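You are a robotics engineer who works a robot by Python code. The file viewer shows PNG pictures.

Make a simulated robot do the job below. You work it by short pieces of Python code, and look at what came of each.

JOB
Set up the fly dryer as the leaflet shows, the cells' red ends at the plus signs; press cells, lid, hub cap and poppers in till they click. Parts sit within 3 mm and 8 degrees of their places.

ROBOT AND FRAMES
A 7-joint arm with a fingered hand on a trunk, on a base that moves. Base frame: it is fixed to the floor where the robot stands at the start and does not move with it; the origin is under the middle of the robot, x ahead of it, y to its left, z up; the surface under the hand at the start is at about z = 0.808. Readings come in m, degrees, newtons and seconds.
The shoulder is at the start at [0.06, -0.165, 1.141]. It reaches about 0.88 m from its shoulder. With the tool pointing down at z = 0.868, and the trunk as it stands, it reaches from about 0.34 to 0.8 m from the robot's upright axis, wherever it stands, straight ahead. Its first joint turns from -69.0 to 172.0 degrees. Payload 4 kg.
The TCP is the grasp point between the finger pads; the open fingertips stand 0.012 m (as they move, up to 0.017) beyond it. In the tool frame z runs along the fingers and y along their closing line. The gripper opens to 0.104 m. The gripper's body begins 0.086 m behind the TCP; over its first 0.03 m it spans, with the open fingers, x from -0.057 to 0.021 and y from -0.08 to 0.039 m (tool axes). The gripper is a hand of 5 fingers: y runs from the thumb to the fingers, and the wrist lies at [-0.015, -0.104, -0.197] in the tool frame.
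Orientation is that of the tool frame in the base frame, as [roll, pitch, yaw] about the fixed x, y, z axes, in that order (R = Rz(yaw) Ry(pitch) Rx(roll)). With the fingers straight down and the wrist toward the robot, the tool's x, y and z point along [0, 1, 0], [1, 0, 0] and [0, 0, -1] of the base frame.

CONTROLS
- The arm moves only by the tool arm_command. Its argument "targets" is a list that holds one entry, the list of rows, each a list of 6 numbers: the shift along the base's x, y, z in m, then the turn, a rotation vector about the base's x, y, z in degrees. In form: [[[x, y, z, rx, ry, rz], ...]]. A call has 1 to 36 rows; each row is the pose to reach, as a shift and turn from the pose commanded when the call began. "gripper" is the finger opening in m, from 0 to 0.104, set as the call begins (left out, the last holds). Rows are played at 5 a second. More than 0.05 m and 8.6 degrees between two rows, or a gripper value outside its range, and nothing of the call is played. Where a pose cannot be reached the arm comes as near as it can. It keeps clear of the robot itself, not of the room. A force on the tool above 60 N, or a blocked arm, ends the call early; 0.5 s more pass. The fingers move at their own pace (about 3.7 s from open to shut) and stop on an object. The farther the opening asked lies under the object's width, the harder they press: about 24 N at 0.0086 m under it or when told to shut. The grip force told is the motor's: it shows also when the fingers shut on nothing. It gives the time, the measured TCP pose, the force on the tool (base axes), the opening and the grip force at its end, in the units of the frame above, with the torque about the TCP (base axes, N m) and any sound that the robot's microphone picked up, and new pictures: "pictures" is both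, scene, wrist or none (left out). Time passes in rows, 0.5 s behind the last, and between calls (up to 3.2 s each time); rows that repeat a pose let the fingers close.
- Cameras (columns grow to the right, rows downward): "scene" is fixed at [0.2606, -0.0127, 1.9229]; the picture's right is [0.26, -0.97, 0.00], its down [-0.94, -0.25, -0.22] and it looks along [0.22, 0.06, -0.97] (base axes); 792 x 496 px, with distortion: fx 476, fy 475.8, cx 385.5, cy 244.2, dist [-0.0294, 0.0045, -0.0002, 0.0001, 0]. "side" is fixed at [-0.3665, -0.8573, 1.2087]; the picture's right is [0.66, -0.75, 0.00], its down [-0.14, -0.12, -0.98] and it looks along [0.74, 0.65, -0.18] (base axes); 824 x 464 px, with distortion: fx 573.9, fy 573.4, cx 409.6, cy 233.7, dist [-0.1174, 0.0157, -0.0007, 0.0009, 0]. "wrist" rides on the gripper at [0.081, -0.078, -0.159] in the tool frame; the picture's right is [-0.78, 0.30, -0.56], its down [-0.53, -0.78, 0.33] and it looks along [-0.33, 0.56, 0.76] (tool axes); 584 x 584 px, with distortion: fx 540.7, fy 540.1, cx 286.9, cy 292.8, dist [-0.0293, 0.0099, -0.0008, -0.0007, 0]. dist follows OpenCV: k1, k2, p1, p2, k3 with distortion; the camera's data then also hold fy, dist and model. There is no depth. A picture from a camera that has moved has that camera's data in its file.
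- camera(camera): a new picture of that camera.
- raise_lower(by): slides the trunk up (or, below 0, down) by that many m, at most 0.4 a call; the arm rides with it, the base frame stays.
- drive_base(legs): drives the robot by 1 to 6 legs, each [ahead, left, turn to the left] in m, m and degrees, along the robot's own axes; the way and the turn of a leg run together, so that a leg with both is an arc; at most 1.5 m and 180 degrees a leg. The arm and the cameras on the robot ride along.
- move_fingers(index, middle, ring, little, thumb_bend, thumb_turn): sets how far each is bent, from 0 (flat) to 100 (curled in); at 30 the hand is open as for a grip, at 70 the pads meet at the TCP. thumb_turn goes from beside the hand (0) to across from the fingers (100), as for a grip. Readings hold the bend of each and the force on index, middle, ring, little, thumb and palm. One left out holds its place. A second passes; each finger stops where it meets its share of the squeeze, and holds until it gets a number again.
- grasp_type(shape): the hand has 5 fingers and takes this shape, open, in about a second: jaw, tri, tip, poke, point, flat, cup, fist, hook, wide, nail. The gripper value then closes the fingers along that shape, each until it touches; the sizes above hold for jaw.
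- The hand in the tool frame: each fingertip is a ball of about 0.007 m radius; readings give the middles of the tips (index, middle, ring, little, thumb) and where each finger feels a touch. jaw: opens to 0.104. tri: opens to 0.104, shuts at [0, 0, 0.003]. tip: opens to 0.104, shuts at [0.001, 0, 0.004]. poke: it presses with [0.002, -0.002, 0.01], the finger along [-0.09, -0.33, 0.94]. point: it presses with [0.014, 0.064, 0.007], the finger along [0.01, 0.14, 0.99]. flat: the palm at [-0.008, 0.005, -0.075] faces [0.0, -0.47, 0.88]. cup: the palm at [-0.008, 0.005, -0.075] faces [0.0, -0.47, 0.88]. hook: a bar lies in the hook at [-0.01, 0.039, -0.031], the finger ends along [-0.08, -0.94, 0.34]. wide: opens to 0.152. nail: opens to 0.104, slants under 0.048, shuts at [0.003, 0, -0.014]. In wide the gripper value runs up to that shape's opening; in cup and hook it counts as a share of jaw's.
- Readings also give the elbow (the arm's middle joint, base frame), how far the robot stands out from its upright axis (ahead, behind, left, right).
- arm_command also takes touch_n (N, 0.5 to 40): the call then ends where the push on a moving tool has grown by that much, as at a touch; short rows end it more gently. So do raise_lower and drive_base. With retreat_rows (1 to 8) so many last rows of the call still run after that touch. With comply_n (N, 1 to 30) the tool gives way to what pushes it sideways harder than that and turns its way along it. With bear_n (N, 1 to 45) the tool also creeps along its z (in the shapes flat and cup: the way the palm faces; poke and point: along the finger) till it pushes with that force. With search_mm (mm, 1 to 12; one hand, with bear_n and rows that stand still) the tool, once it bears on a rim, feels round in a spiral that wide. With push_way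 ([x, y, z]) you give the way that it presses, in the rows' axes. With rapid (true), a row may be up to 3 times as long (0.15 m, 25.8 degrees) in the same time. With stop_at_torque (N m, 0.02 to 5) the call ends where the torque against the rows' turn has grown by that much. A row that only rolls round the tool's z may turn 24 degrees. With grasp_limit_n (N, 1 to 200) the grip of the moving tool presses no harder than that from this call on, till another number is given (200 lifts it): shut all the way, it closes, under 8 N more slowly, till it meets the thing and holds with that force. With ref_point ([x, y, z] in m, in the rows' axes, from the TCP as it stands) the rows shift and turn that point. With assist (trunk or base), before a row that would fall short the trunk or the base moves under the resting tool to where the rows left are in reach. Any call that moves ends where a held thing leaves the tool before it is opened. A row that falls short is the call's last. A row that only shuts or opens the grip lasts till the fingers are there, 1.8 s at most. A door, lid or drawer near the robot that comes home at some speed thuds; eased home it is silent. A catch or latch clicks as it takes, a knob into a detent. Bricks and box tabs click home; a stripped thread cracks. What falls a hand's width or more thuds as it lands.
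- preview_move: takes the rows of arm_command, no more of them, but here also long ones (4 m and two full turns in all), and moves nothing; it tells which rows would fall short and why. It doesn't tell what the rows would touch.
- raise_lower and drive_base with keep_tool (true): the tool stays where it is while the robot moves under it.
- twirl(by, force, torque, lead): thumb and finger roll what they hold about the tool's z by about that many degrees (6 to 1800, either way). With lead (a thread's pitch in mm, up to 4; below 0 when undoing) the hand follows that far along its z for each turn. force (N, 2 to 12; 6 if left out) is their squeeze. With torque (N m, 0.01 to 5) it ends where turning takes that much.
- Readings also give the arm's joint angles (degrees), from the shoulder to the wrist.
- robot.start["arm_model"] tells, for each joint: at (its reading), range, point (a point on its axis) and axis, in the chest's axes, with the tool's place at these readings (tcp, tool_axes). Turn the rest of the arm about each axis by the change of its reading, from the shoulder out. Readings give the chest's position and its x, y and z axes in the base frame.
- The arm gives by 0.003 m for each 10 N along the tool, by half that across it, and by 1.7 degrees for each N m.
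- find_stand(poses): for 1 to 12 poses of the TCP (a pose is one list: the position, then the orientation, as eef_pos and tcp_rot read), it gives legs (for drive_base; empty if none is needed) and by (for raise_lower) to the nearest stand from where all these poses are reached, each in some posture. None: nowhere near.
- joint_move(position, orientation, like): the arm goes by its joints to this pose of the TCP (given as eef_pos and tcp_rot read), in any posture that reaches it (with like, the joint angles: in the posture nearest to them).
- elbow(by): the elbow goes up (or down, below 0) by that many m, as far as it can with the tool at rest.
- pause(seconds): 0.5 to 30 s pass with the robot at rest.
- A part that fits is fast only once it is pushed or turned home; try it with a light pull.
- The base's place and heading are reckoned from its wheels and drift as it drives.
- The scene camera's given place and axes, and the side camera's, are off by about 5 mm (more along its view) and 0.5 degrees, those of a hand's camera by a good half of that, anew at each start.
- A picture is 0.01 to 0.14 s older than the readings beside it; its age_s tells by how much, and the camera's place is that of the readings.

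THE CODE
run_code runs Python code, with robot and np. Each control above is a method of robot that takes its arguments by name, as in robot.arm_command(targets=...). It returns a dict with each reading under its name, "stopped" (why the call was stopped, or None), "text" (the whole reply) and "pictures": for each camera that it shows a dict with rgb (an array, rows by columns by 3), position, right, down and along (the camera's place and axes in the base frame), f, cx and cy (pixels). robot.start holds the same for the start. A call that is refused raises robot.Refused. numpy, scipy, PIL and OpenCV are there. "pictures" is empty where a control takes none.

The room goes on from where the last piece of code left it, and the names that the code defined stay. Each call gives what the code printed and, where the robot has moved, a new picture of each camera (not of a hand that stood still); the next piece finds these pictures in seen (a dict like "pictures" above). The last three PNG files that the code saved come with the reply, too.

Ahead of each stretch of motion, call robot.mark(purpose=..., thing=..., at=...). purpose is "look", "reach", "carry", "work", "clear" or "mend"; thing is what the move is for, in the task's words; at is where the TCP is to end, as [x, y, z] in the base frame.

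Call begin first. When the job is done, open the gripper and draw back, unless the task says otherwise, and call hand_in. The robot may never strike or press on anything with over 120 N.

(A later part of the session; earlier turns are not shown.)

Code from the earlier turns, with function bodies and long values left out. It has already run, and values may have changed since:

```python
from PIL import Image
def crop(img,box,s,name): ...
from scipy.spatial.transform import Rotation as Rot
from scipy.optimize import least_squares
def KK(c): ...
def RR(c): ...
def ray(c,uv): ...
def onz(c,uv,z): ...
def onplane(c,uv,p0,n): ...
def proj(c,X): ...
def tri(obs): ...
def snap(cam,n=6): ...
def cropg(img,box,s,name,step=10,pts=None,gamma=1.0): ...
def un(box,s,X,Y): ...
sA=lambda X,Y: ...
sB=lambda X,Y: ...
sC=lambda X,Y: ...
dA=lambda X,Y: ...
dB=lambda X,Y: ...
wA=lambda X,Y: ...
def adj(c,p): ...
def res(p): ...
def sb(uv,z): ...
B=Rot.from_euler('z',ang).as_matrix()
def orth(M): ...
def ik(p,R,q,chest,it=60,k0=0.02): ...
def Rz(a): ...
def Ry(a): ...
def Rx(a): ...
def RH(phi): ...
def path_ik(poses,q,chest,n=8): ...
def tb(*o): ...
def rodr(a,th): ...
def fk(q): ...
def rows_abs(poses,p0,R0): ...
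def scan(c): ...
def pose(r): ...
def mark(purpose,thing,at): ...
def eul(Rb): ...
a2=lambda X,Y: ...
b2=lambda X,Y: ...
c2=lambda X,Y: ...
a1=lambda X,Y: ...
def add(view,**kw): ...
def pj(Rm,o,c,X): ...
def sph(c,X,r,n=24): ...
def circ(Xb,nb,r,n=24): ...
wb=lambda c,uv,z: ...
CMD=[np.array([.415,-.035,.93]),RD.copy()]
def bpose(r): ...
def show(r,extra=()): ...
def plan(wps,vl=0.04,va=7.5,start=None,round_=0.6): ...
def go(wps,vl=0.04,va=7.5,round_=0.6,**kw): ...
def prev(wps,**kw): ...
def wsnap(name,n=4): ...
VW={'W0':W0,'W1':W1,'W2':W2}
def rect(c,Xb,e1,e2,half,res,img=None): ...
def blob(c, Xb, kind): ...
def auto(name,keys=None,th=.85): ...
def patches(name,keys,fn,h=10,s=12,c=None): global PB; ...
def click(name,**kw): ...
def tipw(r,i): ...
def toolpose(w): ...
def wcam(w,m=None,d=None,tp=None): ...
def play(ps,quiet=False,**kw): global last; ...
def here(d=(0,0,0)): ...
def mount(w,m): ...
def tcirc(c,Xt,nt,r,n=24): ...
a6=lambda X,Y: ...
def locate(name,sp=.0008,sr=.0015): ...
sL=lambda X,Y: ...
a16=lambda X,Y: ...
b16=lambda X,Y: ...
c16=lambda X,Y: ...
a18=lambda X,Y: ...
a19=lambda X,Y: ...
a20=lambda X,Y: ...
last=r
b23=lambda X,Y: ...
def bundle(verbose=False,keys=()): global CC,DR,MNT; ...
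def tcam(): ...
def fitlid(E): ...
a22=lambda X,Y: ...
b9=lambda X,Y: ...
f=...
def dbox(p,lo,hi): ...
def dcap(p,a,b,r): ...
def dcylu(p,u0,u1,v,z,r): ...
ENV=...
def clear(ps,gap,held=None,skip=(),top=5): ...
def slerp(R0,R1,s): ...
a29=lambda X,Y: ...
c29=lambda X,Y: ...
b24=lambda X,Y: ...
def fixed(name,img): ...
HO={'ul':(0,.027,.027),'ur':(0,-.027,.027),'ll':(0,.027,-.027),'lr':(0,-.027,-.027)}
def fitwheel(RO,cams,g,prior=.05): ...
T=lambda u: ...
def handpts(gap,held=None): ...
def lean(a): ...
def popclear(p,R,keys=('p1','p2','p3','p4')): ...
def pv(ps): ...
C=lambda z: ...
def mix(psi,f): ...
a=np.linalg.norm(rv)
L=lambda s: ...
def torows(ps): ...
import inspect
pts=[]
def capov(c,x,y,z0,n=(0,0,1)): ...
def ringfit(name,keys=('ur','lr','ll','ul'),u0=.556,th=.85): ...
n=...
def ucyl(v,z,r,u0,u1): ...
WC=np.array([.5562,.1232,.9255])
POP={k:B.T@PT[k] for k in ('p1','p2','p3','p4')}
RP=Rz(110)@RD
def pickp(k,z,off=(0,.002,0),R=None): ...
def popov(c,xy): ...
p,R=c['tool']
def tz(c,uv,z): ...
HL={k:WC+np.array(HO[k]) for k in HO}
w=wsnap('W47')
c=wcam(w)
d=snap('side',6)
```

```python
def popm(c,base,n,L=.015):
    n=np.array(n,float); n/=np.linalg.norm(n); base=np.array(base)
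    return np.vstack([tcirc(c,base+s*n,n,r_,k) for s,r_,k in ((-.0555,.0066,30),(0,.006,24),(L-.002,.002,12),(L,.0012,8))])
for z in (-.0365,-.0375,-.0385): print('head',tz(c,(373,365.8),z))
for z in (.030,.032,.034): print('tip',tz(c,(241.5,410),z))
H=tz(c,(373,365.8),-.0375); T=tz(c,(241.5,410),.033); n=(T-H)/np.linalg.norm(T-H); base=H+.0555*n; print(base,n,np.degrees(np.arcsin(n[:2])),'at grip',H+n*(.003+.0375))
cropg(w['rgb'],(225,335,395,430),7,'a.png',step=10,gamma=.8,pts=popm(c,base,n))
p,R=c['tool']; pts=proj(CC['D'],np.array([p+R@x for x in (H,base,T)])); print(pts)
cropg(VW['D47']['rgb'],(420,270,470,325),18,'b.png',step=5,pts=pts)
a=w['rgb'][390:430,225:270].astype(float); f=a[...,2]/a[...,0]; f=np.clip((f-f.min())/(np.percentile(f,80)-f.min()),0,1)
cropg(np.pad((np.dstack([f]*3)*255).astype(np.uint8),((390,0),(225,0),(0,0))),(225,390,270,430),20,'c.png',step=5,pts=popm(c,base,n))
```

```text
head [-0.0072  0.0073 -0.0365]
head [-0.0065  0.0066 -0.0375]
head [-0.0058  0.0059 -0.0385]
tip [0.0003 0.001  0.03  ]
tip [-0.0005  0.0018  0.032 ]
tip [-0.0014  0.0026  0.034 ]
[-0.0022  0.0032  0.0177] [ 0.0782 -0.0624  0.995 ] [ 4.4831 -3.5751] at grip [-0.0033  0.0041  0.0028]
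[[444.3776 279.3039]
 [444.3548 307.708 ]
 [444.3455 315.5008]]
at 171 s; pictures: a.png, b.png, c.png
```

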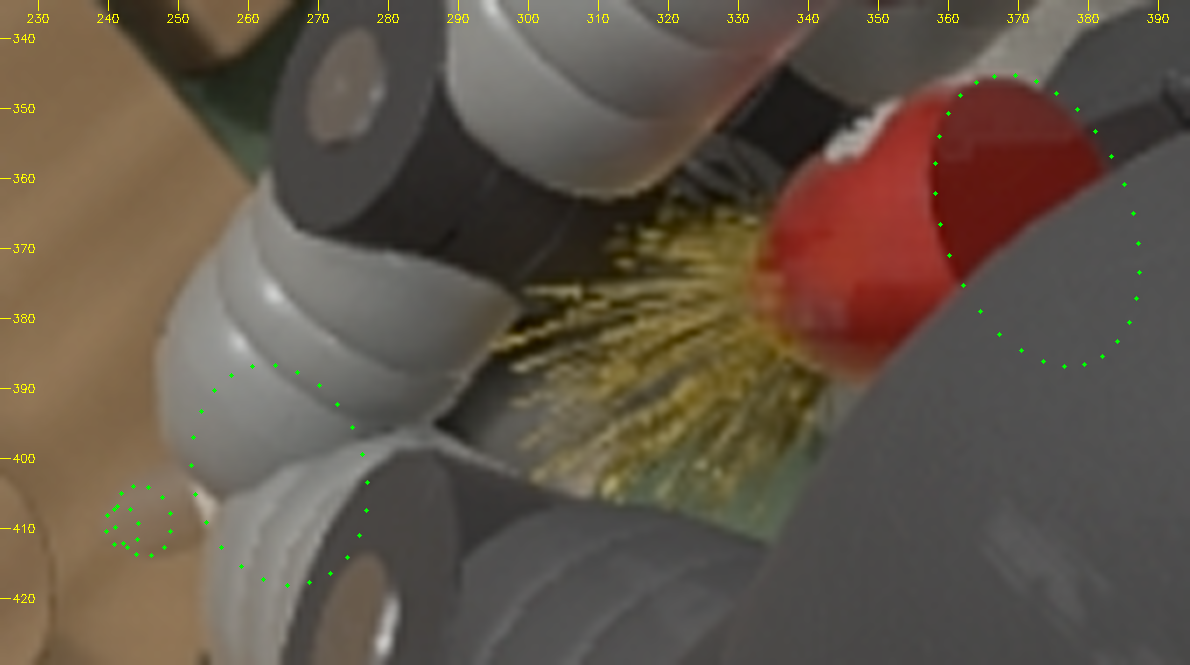

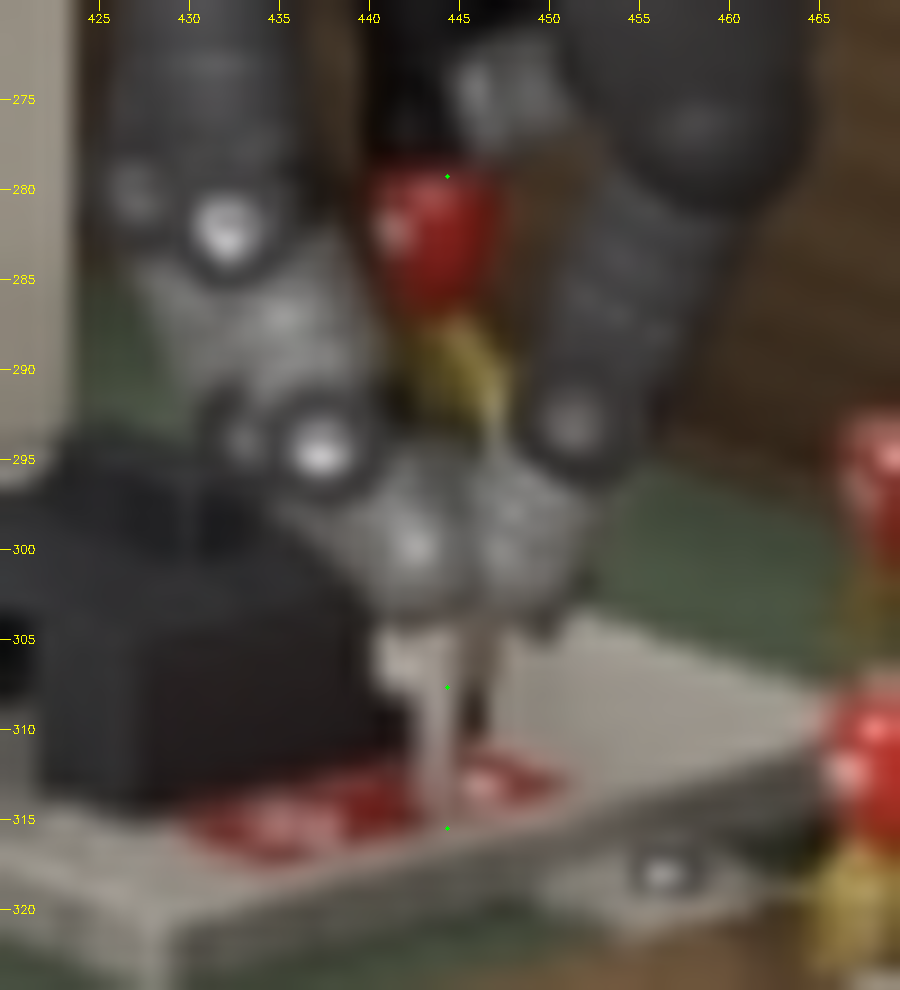

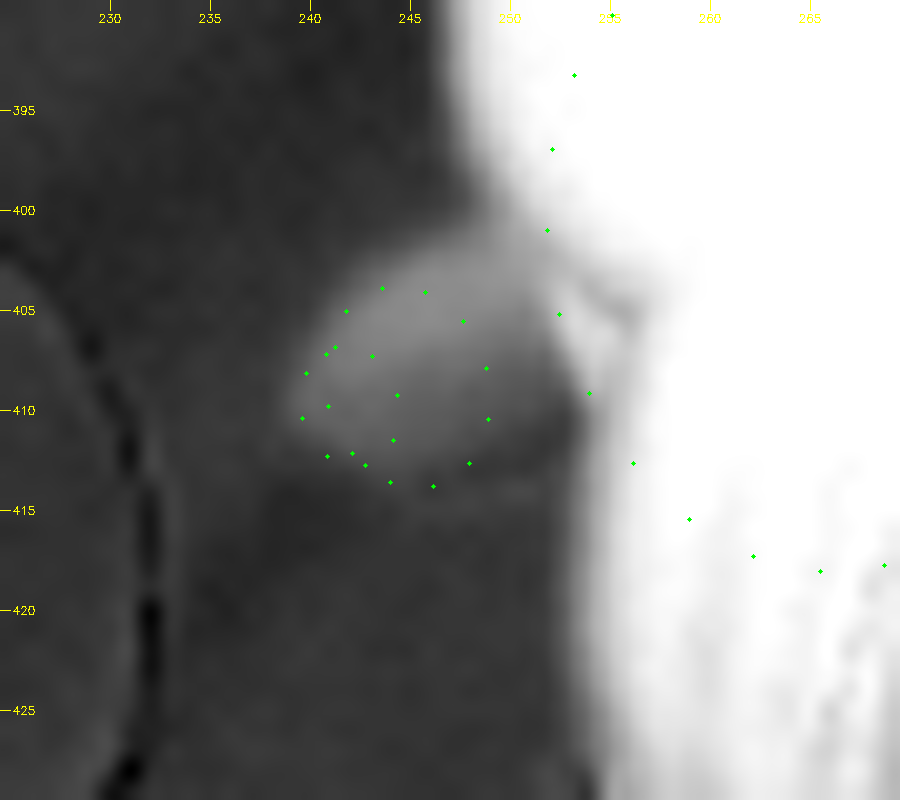

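```python
def Rfor(n,phi):
    n=np.array(n)/np.linalg.norm(n); ax=np.cross(n,[0,0,1.]); s=np.linalg.norm(ax)
    return RH(phi)@Rot.from_rotvec(ax/max(s,1e-9)*np.arcsin(s)).as_matrix()
def heldpop(base,n): return [('pin',base+.014*n,.003),('body',base-.004*n,.006),('head',base-.05*n,.007)]
ENVall=dict(ENV); ENV.pop('p3')
T=base+.0155*n; RI=Rfor(n,135); tip2tcp=lambda X,R: np.array(X)-R@T
ph=tip2tcp(HL['lr']-[.014,0,0],RI)
wps=[(CMD[0]+[-.003,.005,.04],RP),((.475,.02,.945),slerp(RP,RI,.7)),(ph-[.025,0,0],RI),(ph,RI,.012)]
ps=plan(wps); clear(ps,.004,held=heldpop(base,n)); prev(wps)
mark('carry','popper',tip2tcp(HL['lr']+[.0155,0,0],RI))
r=go(wps)
w=wsnap('W48'); c=wcam(w)
cropg(w['rgb'],(190,320,400,470),5,'a.png',step=10,gamma=.7,pts=popm(c,base,n))
ringfit('W48')
```

```text
clearance [('wheel', (0.0123, 'pin', 18)), ('cap', (0.0227, 'pin', 17)), ('vise', (0.0265, 'mcp', 18)), ('p4', (0.042, 'thumbip', 0)), ('p1', (0.045, 'litdip', 0))]
19 every row is in reach
fingertips at the last pose, as now bent (base frame): [[0.518, -0.008, 0.894], [0.521, 0.012, 0.897], [0.453, 0.017, 0.919], [0.447, 0.026, 0.928], [0.518, -0.008, 0.904]]
t 175.0 p [0.5088 0.091  0.899 ] dp [-0.0006  0.0003 -0.    ] dR [-0.2  0.4  0.1] F [-0.4  0.8 -0.4] T [ 0.   -0.01  0.02] gap 0.002 gf 15.0 stopped None
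  q [24.8, 48.8, -76.5, 111.5, -35.7, -40.4, -40.3] elbow [ 0.237  -0.2791  1.0991] tips [0.0073, -0.0001, 0.0021] [-0.0078, 0.0145, 0.0051] [-0.0009, -0.0055, 0.0025] ff [0.1, 15.2, 0.0, 0.0, 13.3, 0.0] bend [72.0, 63.0, 100.0, 100.0, 70.0, 100.0]
  > touch: [-, [-0.0061, 0.0114, 0.0044], -, -, [0.001, -0.0014, 0.0019]]
  > joints allow a turn about the tool's z of: [20.0, -150.0]
W48 ur [265.5 543.1] 0.97 (8, 3)
W48 lr [222.5 415.9] 0.96 (8, 2)
W48 ll [306.6 387.8] 0.31 (32, -15)
W48 ul [349.3 492. ] 0.37 (2, -5)
 wheel [0.5564 0.123  0.9257] roll -0.0 sd [0.0005 0.0004 0.0001] cost 0.0 tool [0.5091 0.0899 0.8997] wheel-tool [0.0472 0.0332 0.026 ]
at 175 s; pictures: scene, wrist, side, a.png
```

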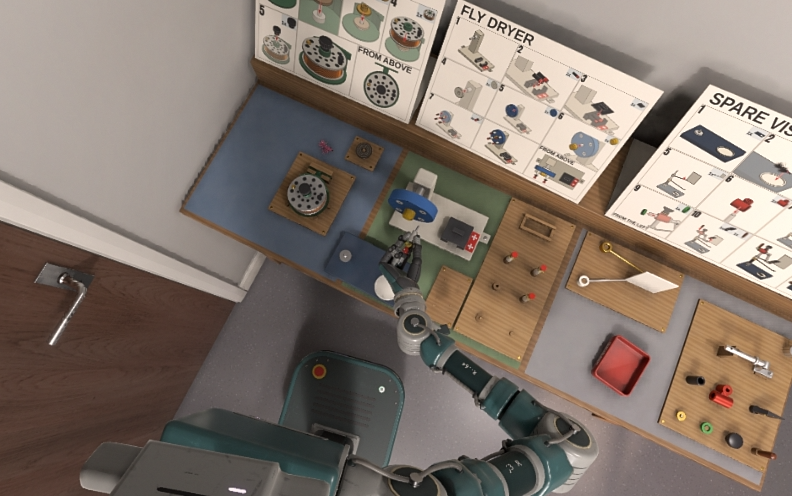

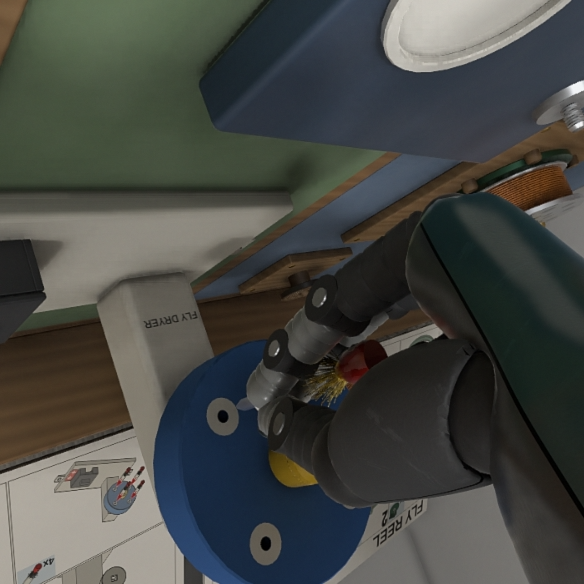

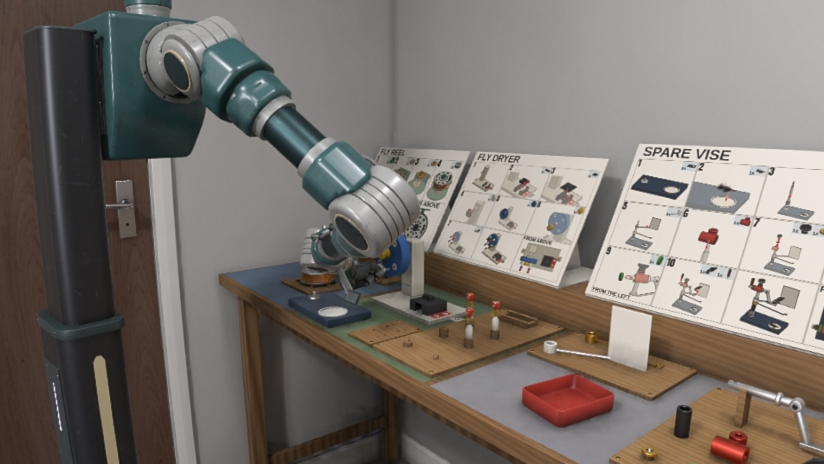

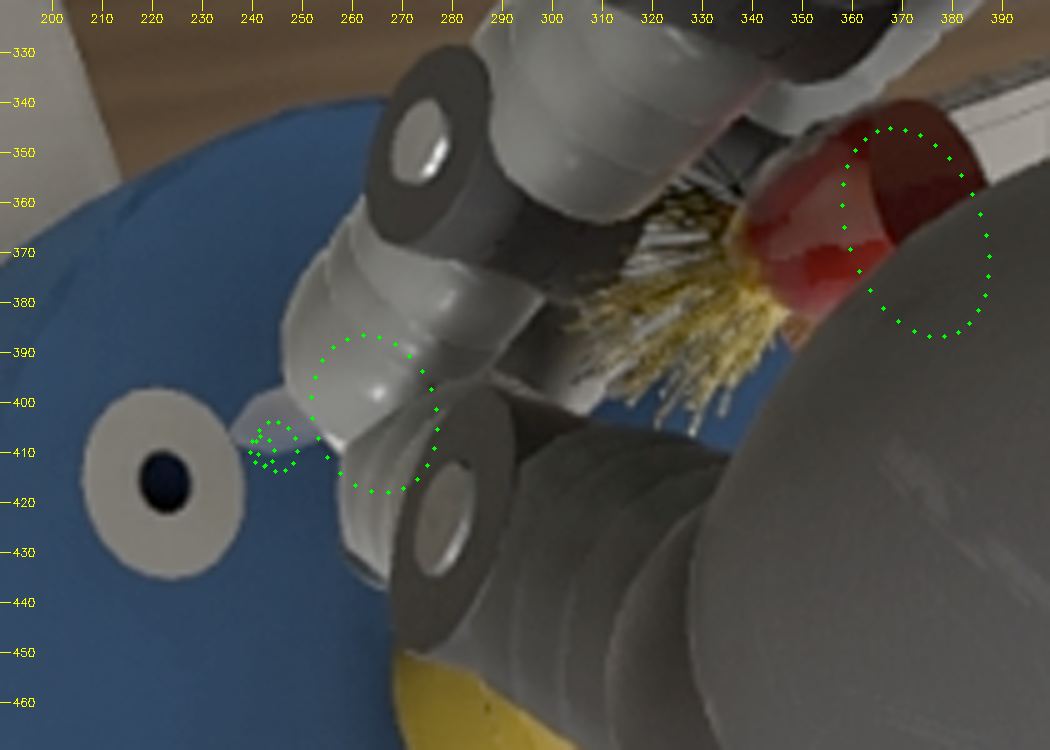

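```python
w=wsnap('W49',6); c=wcam(w)
def popm(c,base,n,L=.0155):
    n=np.array(n,float); n/=np.linalg.norm(n); base=np.array(base)
    return np.vstack([tcirc(c,base+s*n,n,r_,k) for s,r_,k in ((-.0555,.0066,30),(0,.006,24),(L-.004,.00245,14),(L,.001,8))])
def popfit(c,huv,tuv,zb=.0177,L=.0155):
    def f(x):
        n=np.r_[x[2:4],1.]; n/=np.linalg.norm(n); b=np.r_[x[:2],zb]; p,R=c['tool']
        return np.r_[proj(c,p+R@(b-.0555*n))[0]-huv,proj(c,p+R@(b+L*n))[0]-tuv]
    s=least_squares(f,[0,0,0,0],x_scale=[.001,.001,.02,.02]); n=np.r_[s.x[2:4],1.]; n/=np.linalg.norm(n); b=np.r_[s.x[:2],zb]
    print('base',b,'n',n,'tilt',np.degrees(np.arccos(n[2])).round(1),'tip',b+L*n,'at grip',b+n*(.003-zb)); return b,n
base,n=popfit(c,(378,360),(238,406.7))
cropg(w['rgb'],(200,385,270,440),15,'a.png',step=5,gamma=.7,pts=popm(c,base,n))
cropg(w['rgb'],(330,330,400,395),14,'b.png',step=5,gamma=.6,pts=popm(c,base,n))
s=snap('scene',8); VW['S49']=s; p,R=c['tool']
pts=proj(CC['S'],np.array([p+R@(base+k*n) for k in (-.0555,0,.0155)]+[B@HL[k] for k in HL]))
cropg(s['rgb'],(380,195,440,270),14,'c.png',step=5,gamma=.7,pts=pts)
```

```text
base [-0.001   0.0043  0.0177] n [ 0.1291 -0.1009  0.9865] tilt 9.4 tip [0.001  0.0027 0.033 ] at grip [-0.0029  0.0057  0.0032]
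at 175 s; pictures: a.png, b.png, c.png
```

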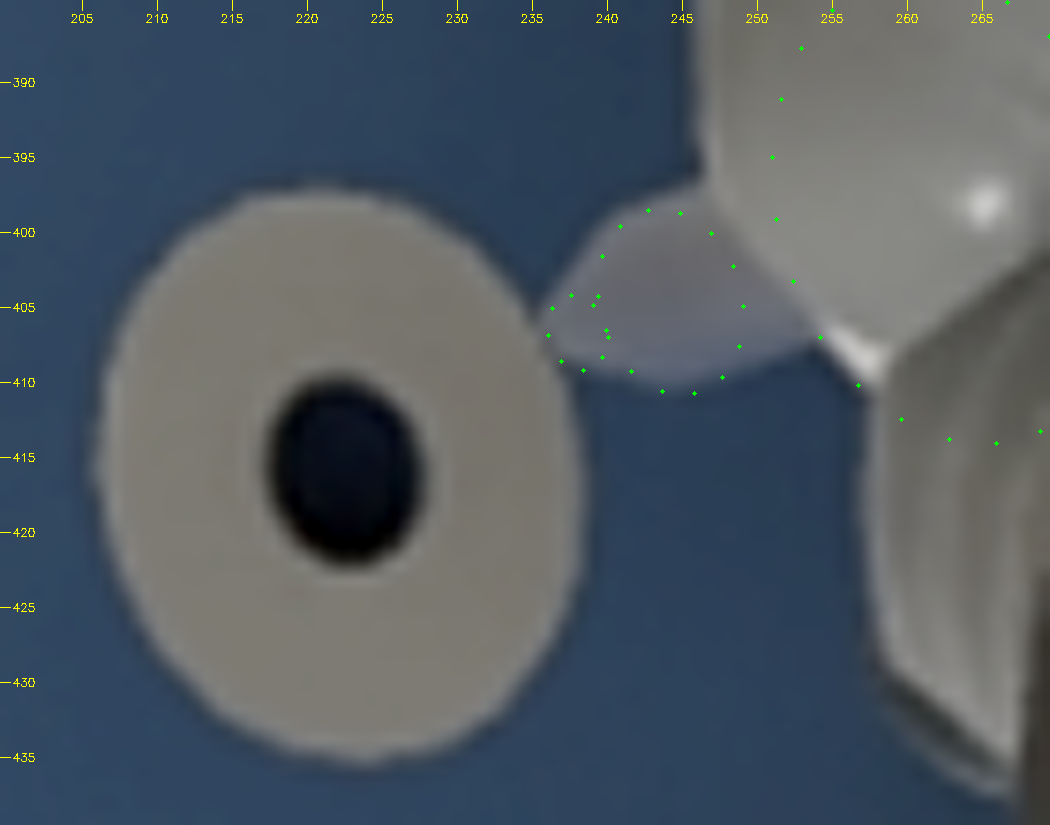

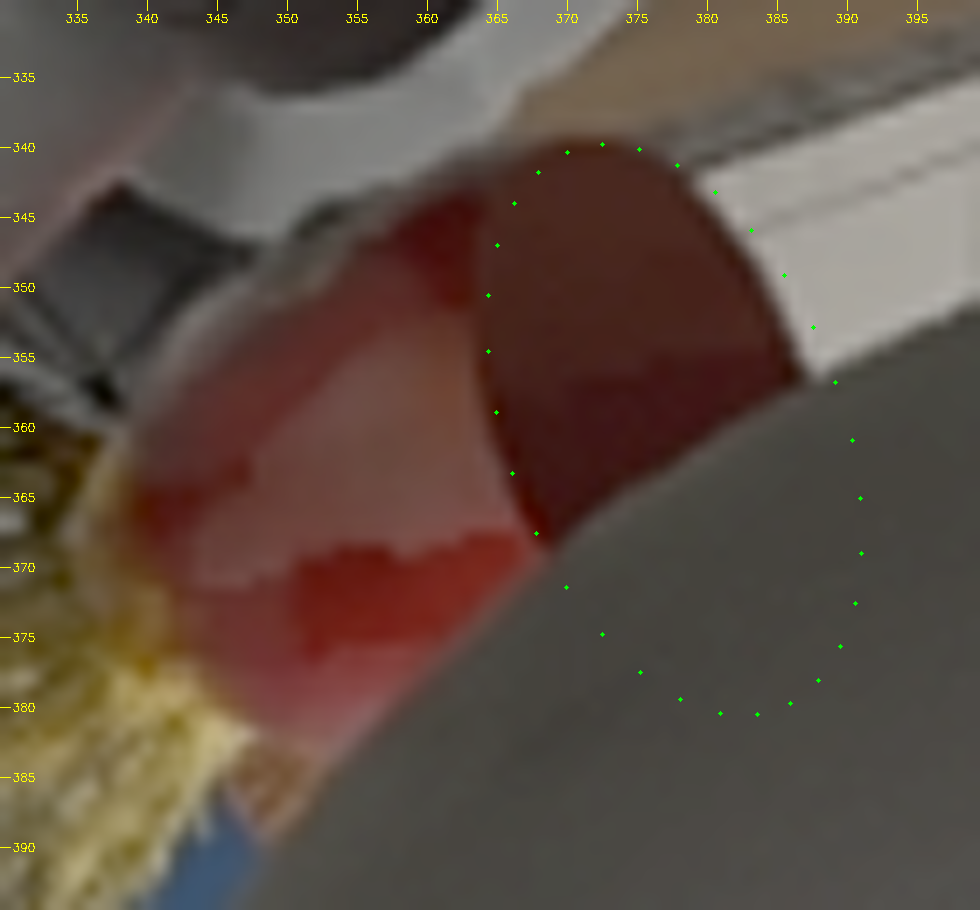

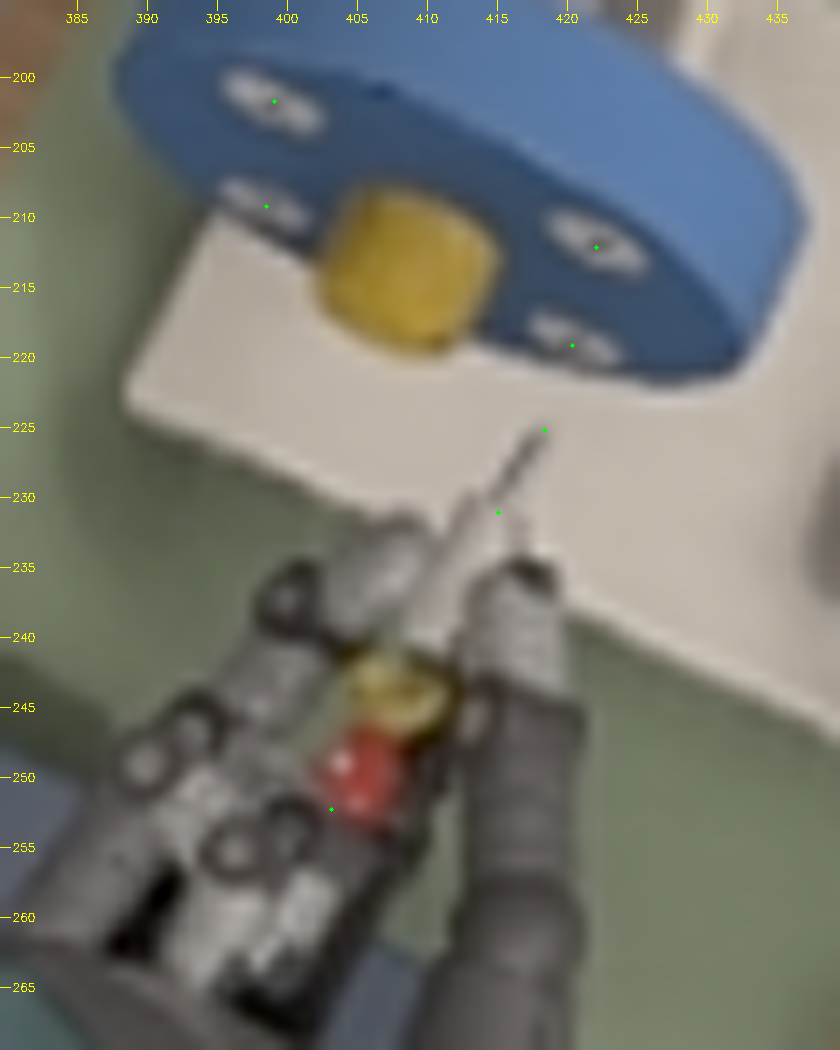

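```python
base,n=popfit(c,(376.3,359.8),(238,406.7)); T=base+.0155*n
def holecmd(name,k,keys,u=None):
    w=VW[name]; c=wcam(w); x=ringfit(name,keys); p,R=c['tool']
    uv,sc,_=blob(c,x[:3]+np.array(HO[k]),'ring')
    d=B.T@ray(c,uv); o=B.T@c['position']; X=o+d*((x[0] if u is None else u)-o[0])/d[0]
    Ht=R.T@(B@X-p); Hc=w['cmd'][0]+w['cmd'][1]@Ht; print(' hole',k,X,'score',round(sc,2),'in tool',Ht,'cmd frame',Hc); return Hc
Hc=holecmd('W49','lr',('ur','lr'))
RI=Rfor(n,135)
r=go([(tip2tcp(Hc-[.003,0,0],RI),RI,.004)],va=2,round_=.3)
w=wsnap('W50',6); c=wcam(w)
p,R=c['tool']
cropg(w['rgb'],(200,330,400,440),6,'a.png',step=10,gamma=.7,pts=popm(c,base,n))
cropg(w['rgb'],(205,385,275,440),15,'b.png',step=5,gamma=.7,pts=np.vstack([popm(c,base,n),tcirc(c,T+.003*n,n,.008)]))
```

```text
base [-0.0009  0.0042  0.0177] n [ 0.1186 -0.0954  0.9883] tilt 8.8 tip [0.001  0.0027 0.033 ] at grip [-0.0026  0.0056  0.0032]
W49 ur [265.5 543.1] 0.97 (8, 3)
W49 lr [222.5 415.9] 0.96 (8, 2)
 wheel [0.5564 0.123  0.9257] roll -0.0 sd [0.0005 0.0004 0.0001] cost 0.0 tool [0.5091 0.0899 0.8997] wheel-tool [0.0472 0.0332 0.026 ]
 hole lr [0.5564 0.096  0.8987] score 0.96 in tool [-0.0001  0.0018  0.0476] cmd frame [0.5567 0.0968 0.8983]
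t 176.3 p [0.5198 0.0898 0.9002] dp [-0.0013 -0.0008 -0.0002] dR [-0.1  0.3  0. ] F [-0.3  0.   0.6] T [-0.07 -0.    0.  ] gap 0.0037 gf 14.3 stopped None
  q [26.4, 49.8, -76.4, 110.0, -35.4, -35.6, -40.1] elbow [ 0.2402 -0.2837  1.1025] tips [0.0083, 0.0009, 0.0019] [-0.0106, 0.0142, 0.0053] [0.0002, -0.0044, 0.0023] ff [0.0, 12.2, 0.0, 0.1, 13.3, 0.1] bend [72.0, 64.0, 100.0, 100.0, 69.0, 100.0]
  > touch: [-, [-0.0068, 0.0112, 0.0036], -, -, [0.0012, -0.0011, 0.0019]]
  > joints allow a turn about the tool's z of: [20.0, -160.0]
at 176 s; pictures: scene, wrist, side, a.png, b.png
```

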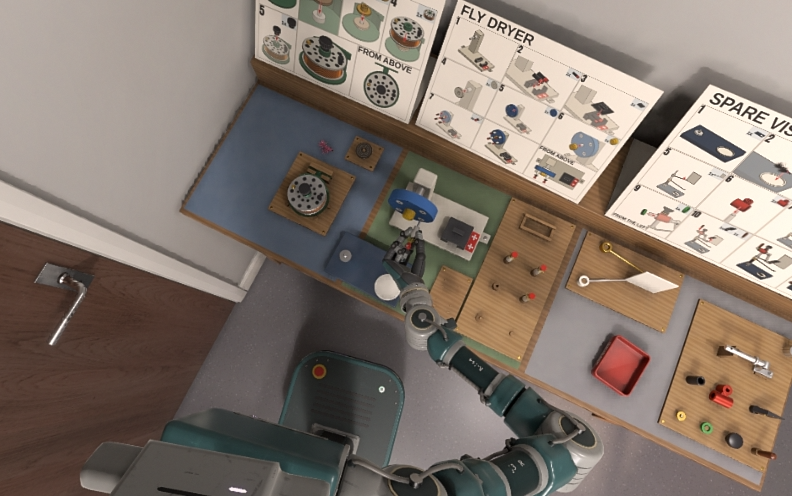

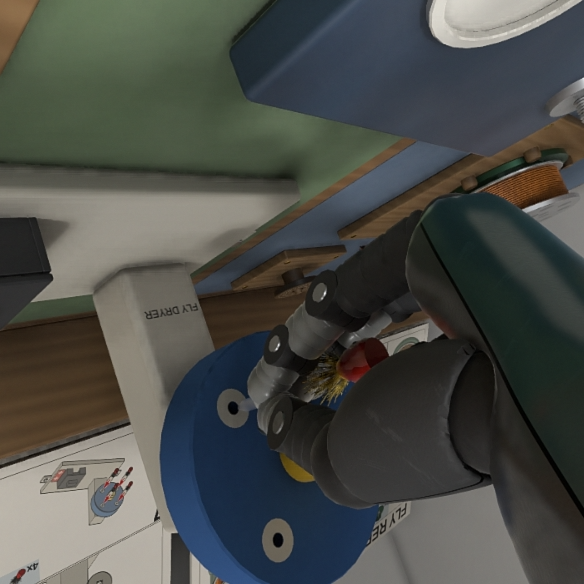

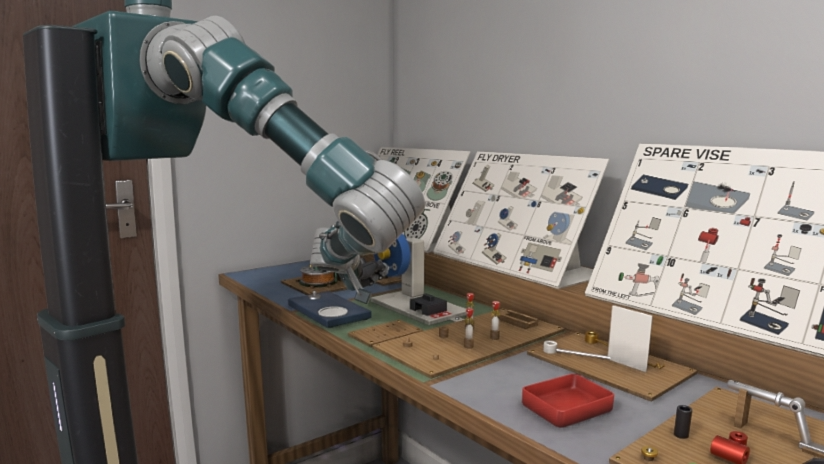

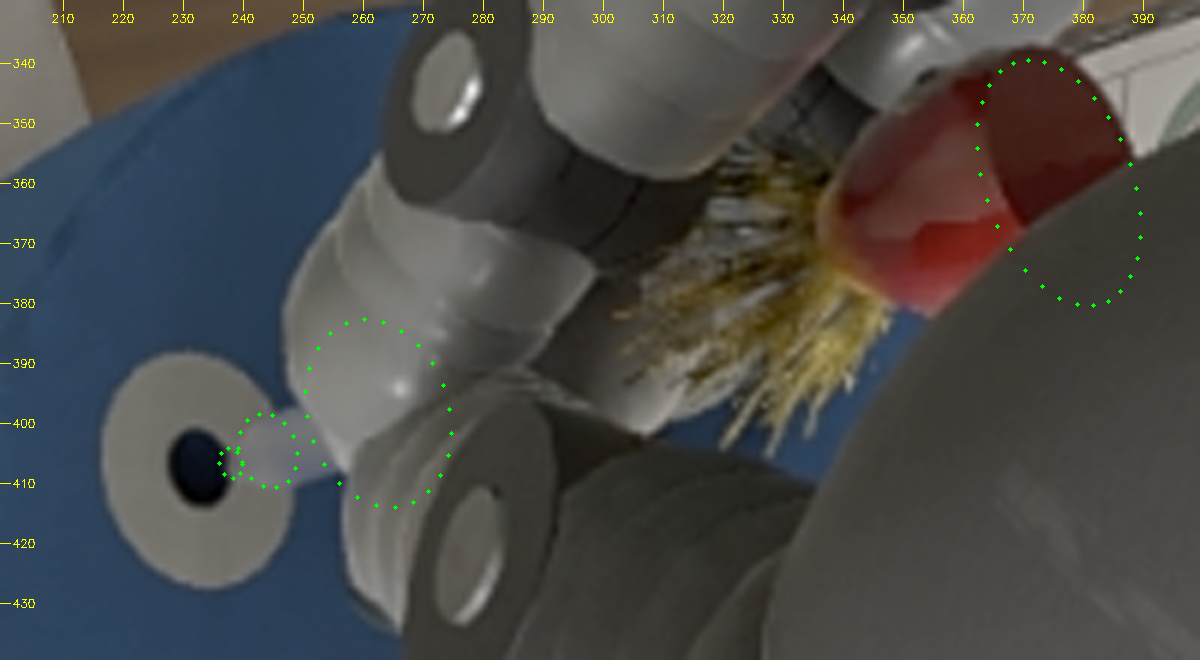

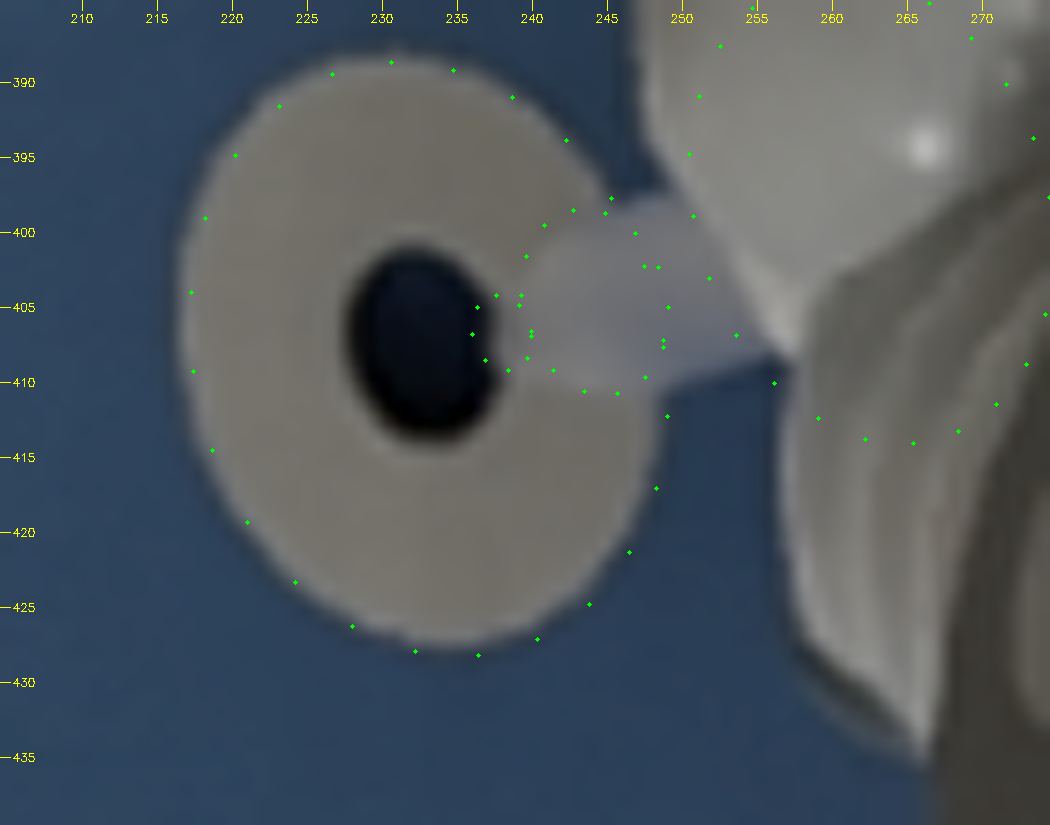

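```python
dl=RI@np.array([.0004,-.0001,0]); dl[0]=0
p0=CMD[0]+dl
ps=[(p0+[d,0,0],RI) for d in np.arange(.0015,.0186,.0017)]
r=play(ps,touch_n=5)
w=wsnap('W51',4); c=wcam(w)
cropg(w['rgb'],(200,330,400,440),6,'a.png',step=10,gamma=.7,pts=popm(c,base,n))
s=snap('scene',8); p,R=c['tool']
pts=proj(CC['S'],np.array([B@(HL['lr']+[k,0,0]) for k in (-.0555,-.026,0)]))
cropg(s['rgb'],(380,195,440,270),14,'c.png',step=5,gamma=.7,pts=pts); print(p0)
```

```text
t 179.0 p [0.5379 0.0905 0.8995] dp [-0.0018  0.0002 -0.0007] dR [-0.1  0.3  0. ] F [-0.1  0.2  0.2] T [ 0.    0.   -0.02] gap 0.0031 gf 13.7 stopped None
  q [28.2, 49.2, -76.1, 107.6, -33.7, -33.6, -40.4] elbow [ 0.2475 -0.2782  1.105 ] tips [0.0078, 0.002, 0.0017] [-0.0101, 0.0126, 0.005] [0.001, -0.0049, 0.0019] ff [0.1, 12.0, 0.0, 0.0, 13.3, 0.0] bend [72.0, 65.0, 100.0, 100.0, 71.0, 100.0]
  > touch: [-, [-0.0076, 0.0101, 0.0037], -, -, [0.0007, -0.0011, 0.0015]]
  > joints allow a turn about the tool's z of: [20.0, -160.0]
[0.5212 0.0902 0.9002]
at 179 s; pictures: scene, wrist, side, a.png, c.png
```

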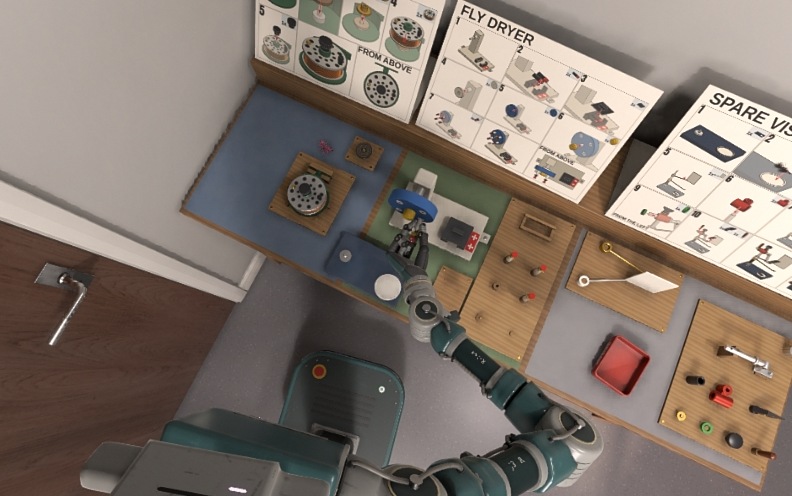

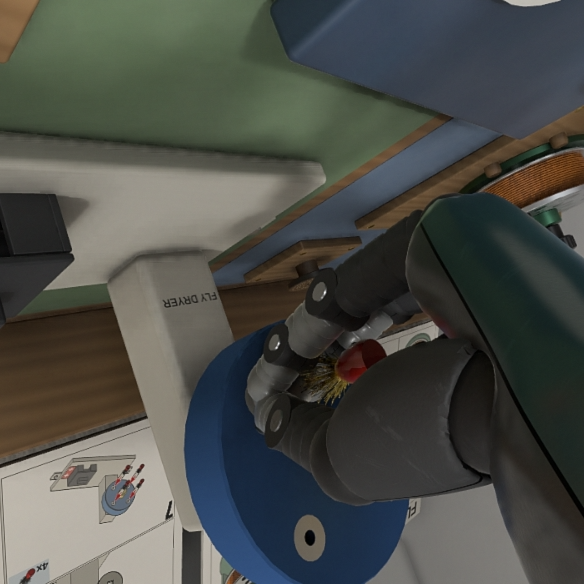

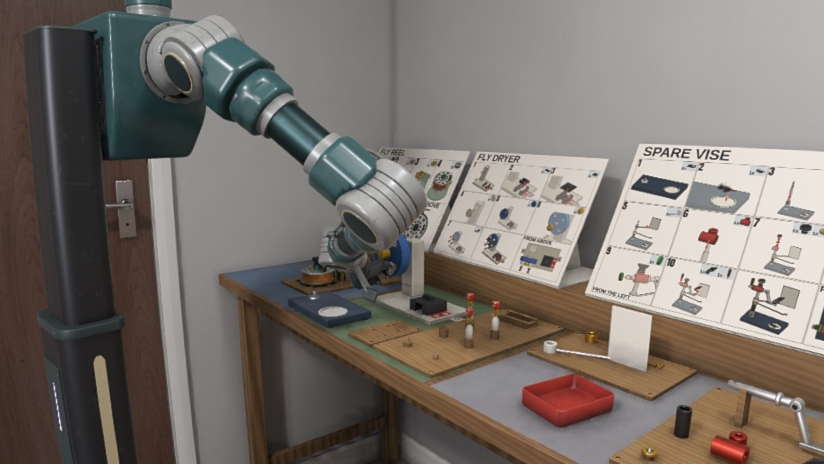

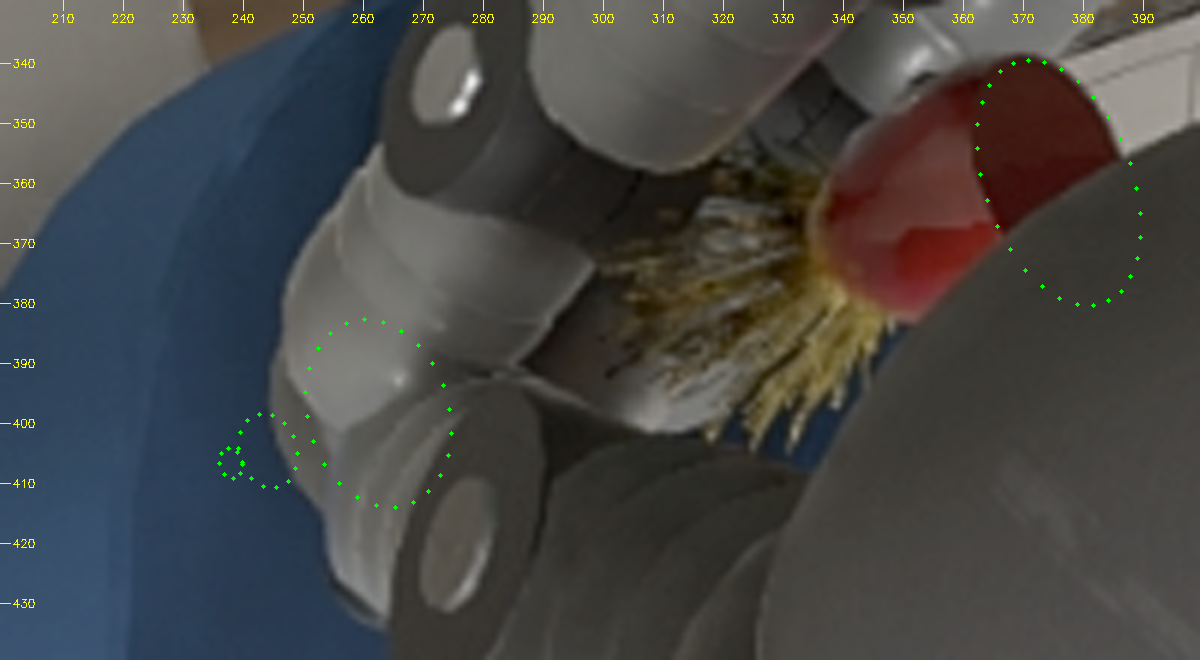

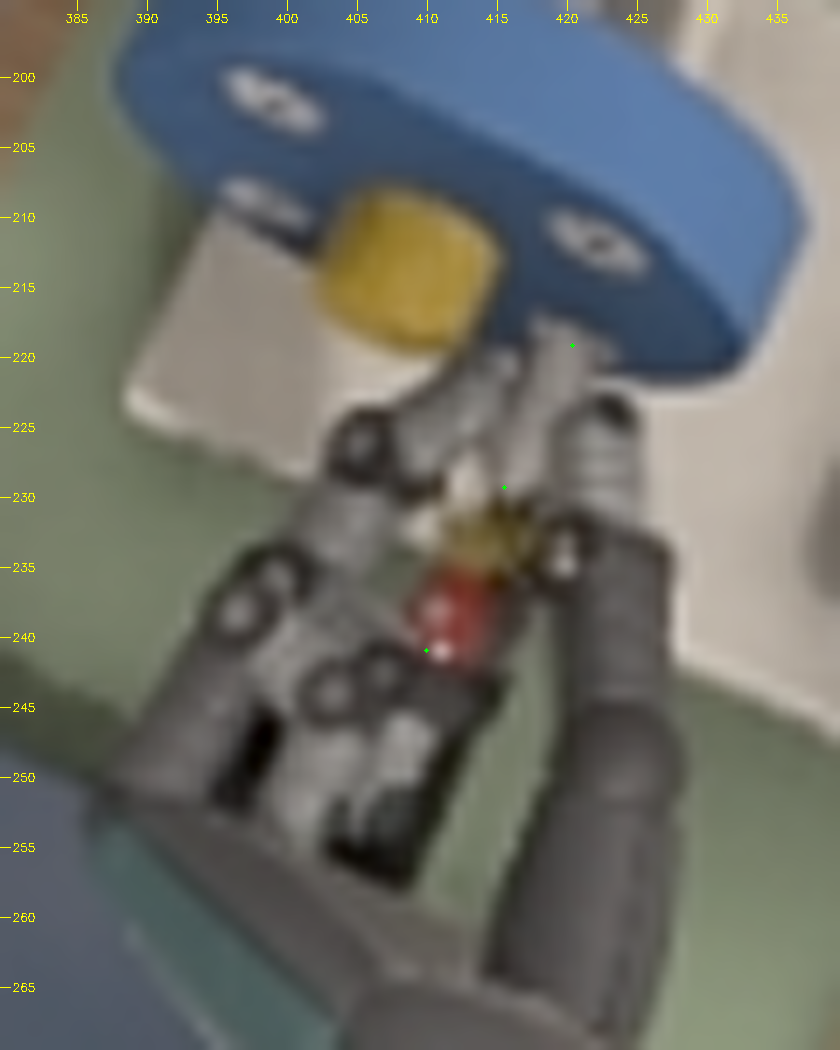

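```python
p1_=CMD[0]+[0,.0003,0]
mark('work','popper',p1_+[.002,0,0])
ps=[(p1_+[d,0,0],RI) for d in np.arange(.0012,.0085,.0012)]
r=play(ps,touch_n=14)
w=wsnap('W52',4); c=wcam(w)
cropg(w['rgb'],(200,330,400,440),6,'a.png',step=10,gamma=.7,pts=popm(c,base,n)); print(CMD[0])
```

```text
t 180.7 p [0.5429 0.0889 0.8982] dp [-0.0052 -0.0016 -0.002 ] dR [-0.   0.6 -0.2] F [-6.5 -2.7 -1.7] T [-0.01  0.09 -0.06] gap 0.0029 gf 20.2 stopped None
  q [28.9, 48.9, -76.2, 106.5, -32.8, -32.9, -40.6] elbow [ 0.2498 -0.2771  1.1049] tips [0.0069, 0.0021, 0.0022] [-0.0098, 0.0124, 0.0042] [-0.0001, -0.0053, 0.0027] ff [26.7, 22.9, 0.0, 0.1, 21.5, 0.1] bend [72.0, 65.0, 100.0, 100.0, 70.0, 100.0]
  > touch: [[0.004, 0.0018, 0.0067], [-0.0085, 0.0098, 0.0043], -, -, [0.0006, 0.0001, 0.0014]]
  > joints allow a turn about the tool's z of: [20.0, -170.0]
  > heard: snap, pop
[0.5481 0.0905 0.9002]
at 181 s; pictures: scene, wrist, side, a.png
```

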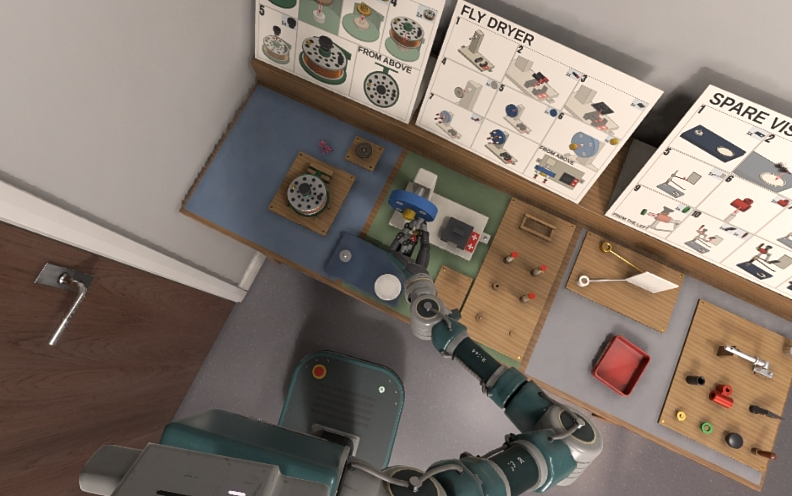

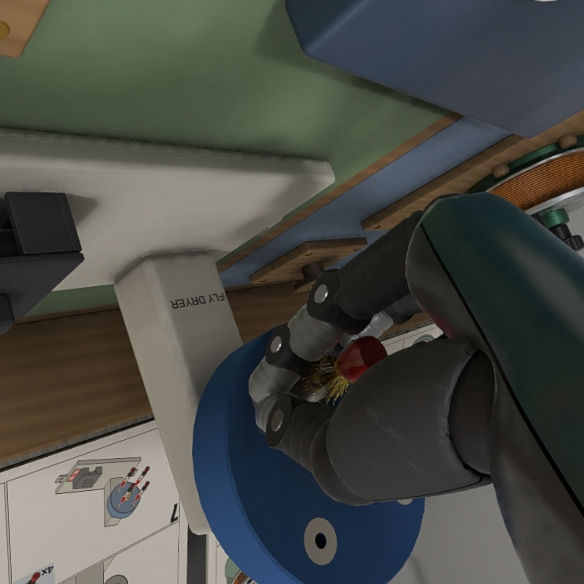

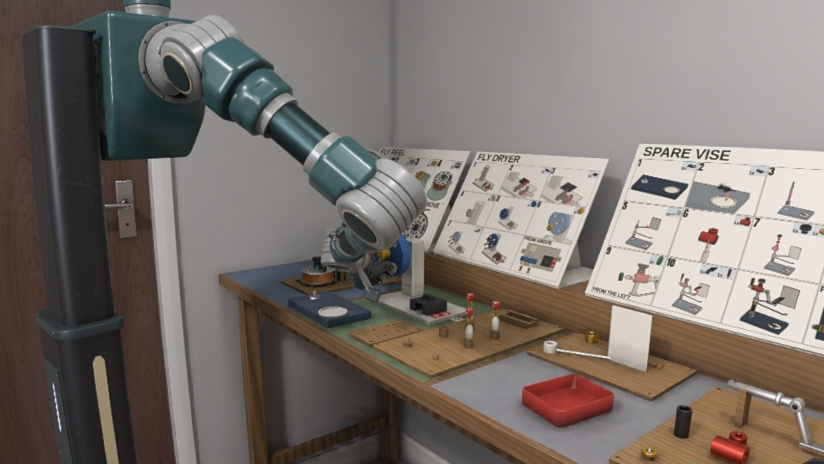

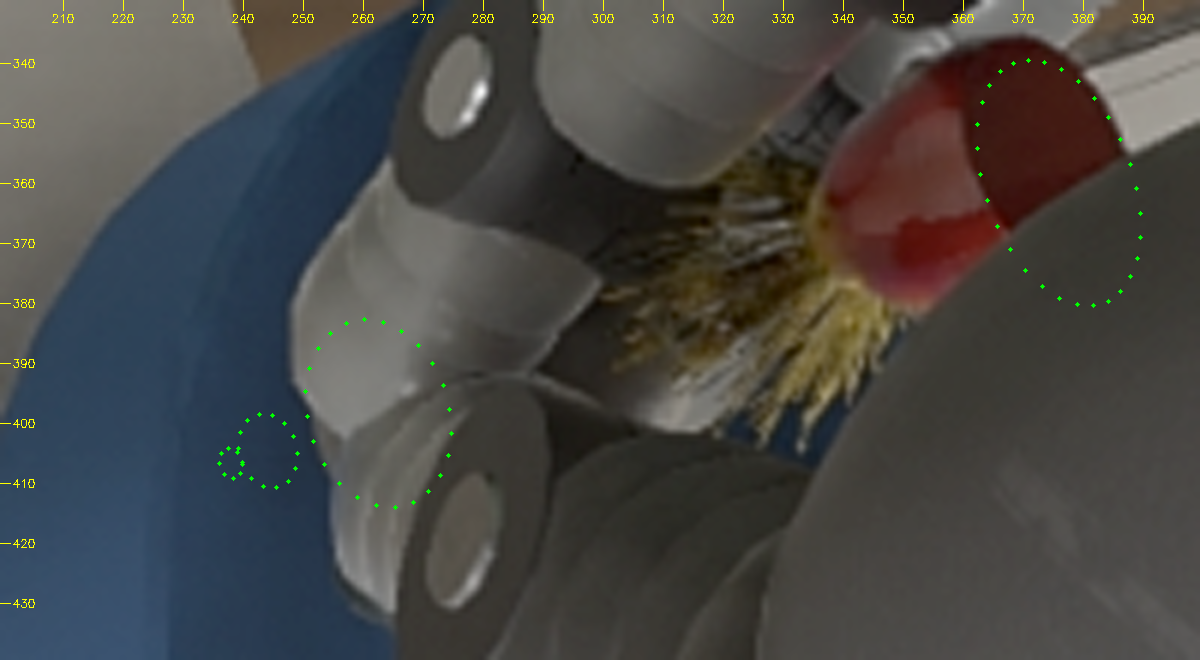

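```python
s2=snap('scene',10); VW['S52']=s2; VW['S51']=s
def pair(a,b,box,sc,name,**k):
    cropg(a,box,sc,'t1.png',**k); cropg(b,box,sc,'t2.png',**k)
    A=np.hstack([np.array(Image.open(f)) for f in ('t1.png','t2.png')]); import os; os.remove('t1.png'); os.remove('t2.png'); Image.fromarray(A).save(name)
pair(s['rgb'],s2['rgb'],(383,185,443,250),12,'a.png',step=5,gamma=.7,pts=pts)
d2=snap('side',8); VW['D52']=d2
cropg(d2['rgb'],(345,215,430,305),11,'b.png',step=10,gamma=.7)
pair(VW['W51']['rgb'],VW['W52']['rgb'],(170,310,440,584),3,'c.png',step=20,gamma=.6)
print(last['text'])
```

```text
t: 180.7
eef_pos: [0.55, -0.0113, 0.8982]
tcp_rot: [-89.5, 45.0, -91.6]
contact_force: [-6.9, -1.5, -1.7]
torque: [0.01, 0.09, -0.06]
finger_gap: 0.0029
grasp_force: 20.2
shape: tri
bend: [72.0, 65.0, 100.0, 100.0, 70.0, 100.0]
finger forces: [26.7, 22.9, 0.0, 0.1, 21.5, 0.1]
fingertips: [[0.0069, 0.0021, 0.0022], [-0.0098, 0.0124, 0.0042], [-0.0251, -0.003, -0.0647], [-0.0368, -0.0047, -0.0704], [-0.0001, -0.0053, 0.0027]]
touch: [[0.004, 0.0018, 0.0067], [-0.0085, 0.0098, 0.0043], -, -, [0.0006, 0.0001, 0.0014]]
joint angles: [28.9, 48.9, -76.2, 106.5, -32.8, -32.9, -40.6]
elbow: [0.1952, -0.3179, 1.1049]
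joints allow a turn about the tool's z of: [20.0, -170.0]
trunk travel left (down, up): [-0.806, 0.104]
robot x, y, heading: [0.0165, 0.0912, -0.1]
stands out: [0.547, 0.24, 0.24, 0.484]
chest position: [0.0189, 0.0878, 1.3113]
chest axes: [[1.0, -0.0026, -0.0003], [0.0026, 1.0, 0.0028], [0.0003, -0.0028, 1.0]]
heard: snap, pop
at 181 s; pictures: a.png, b.png, c.png
```

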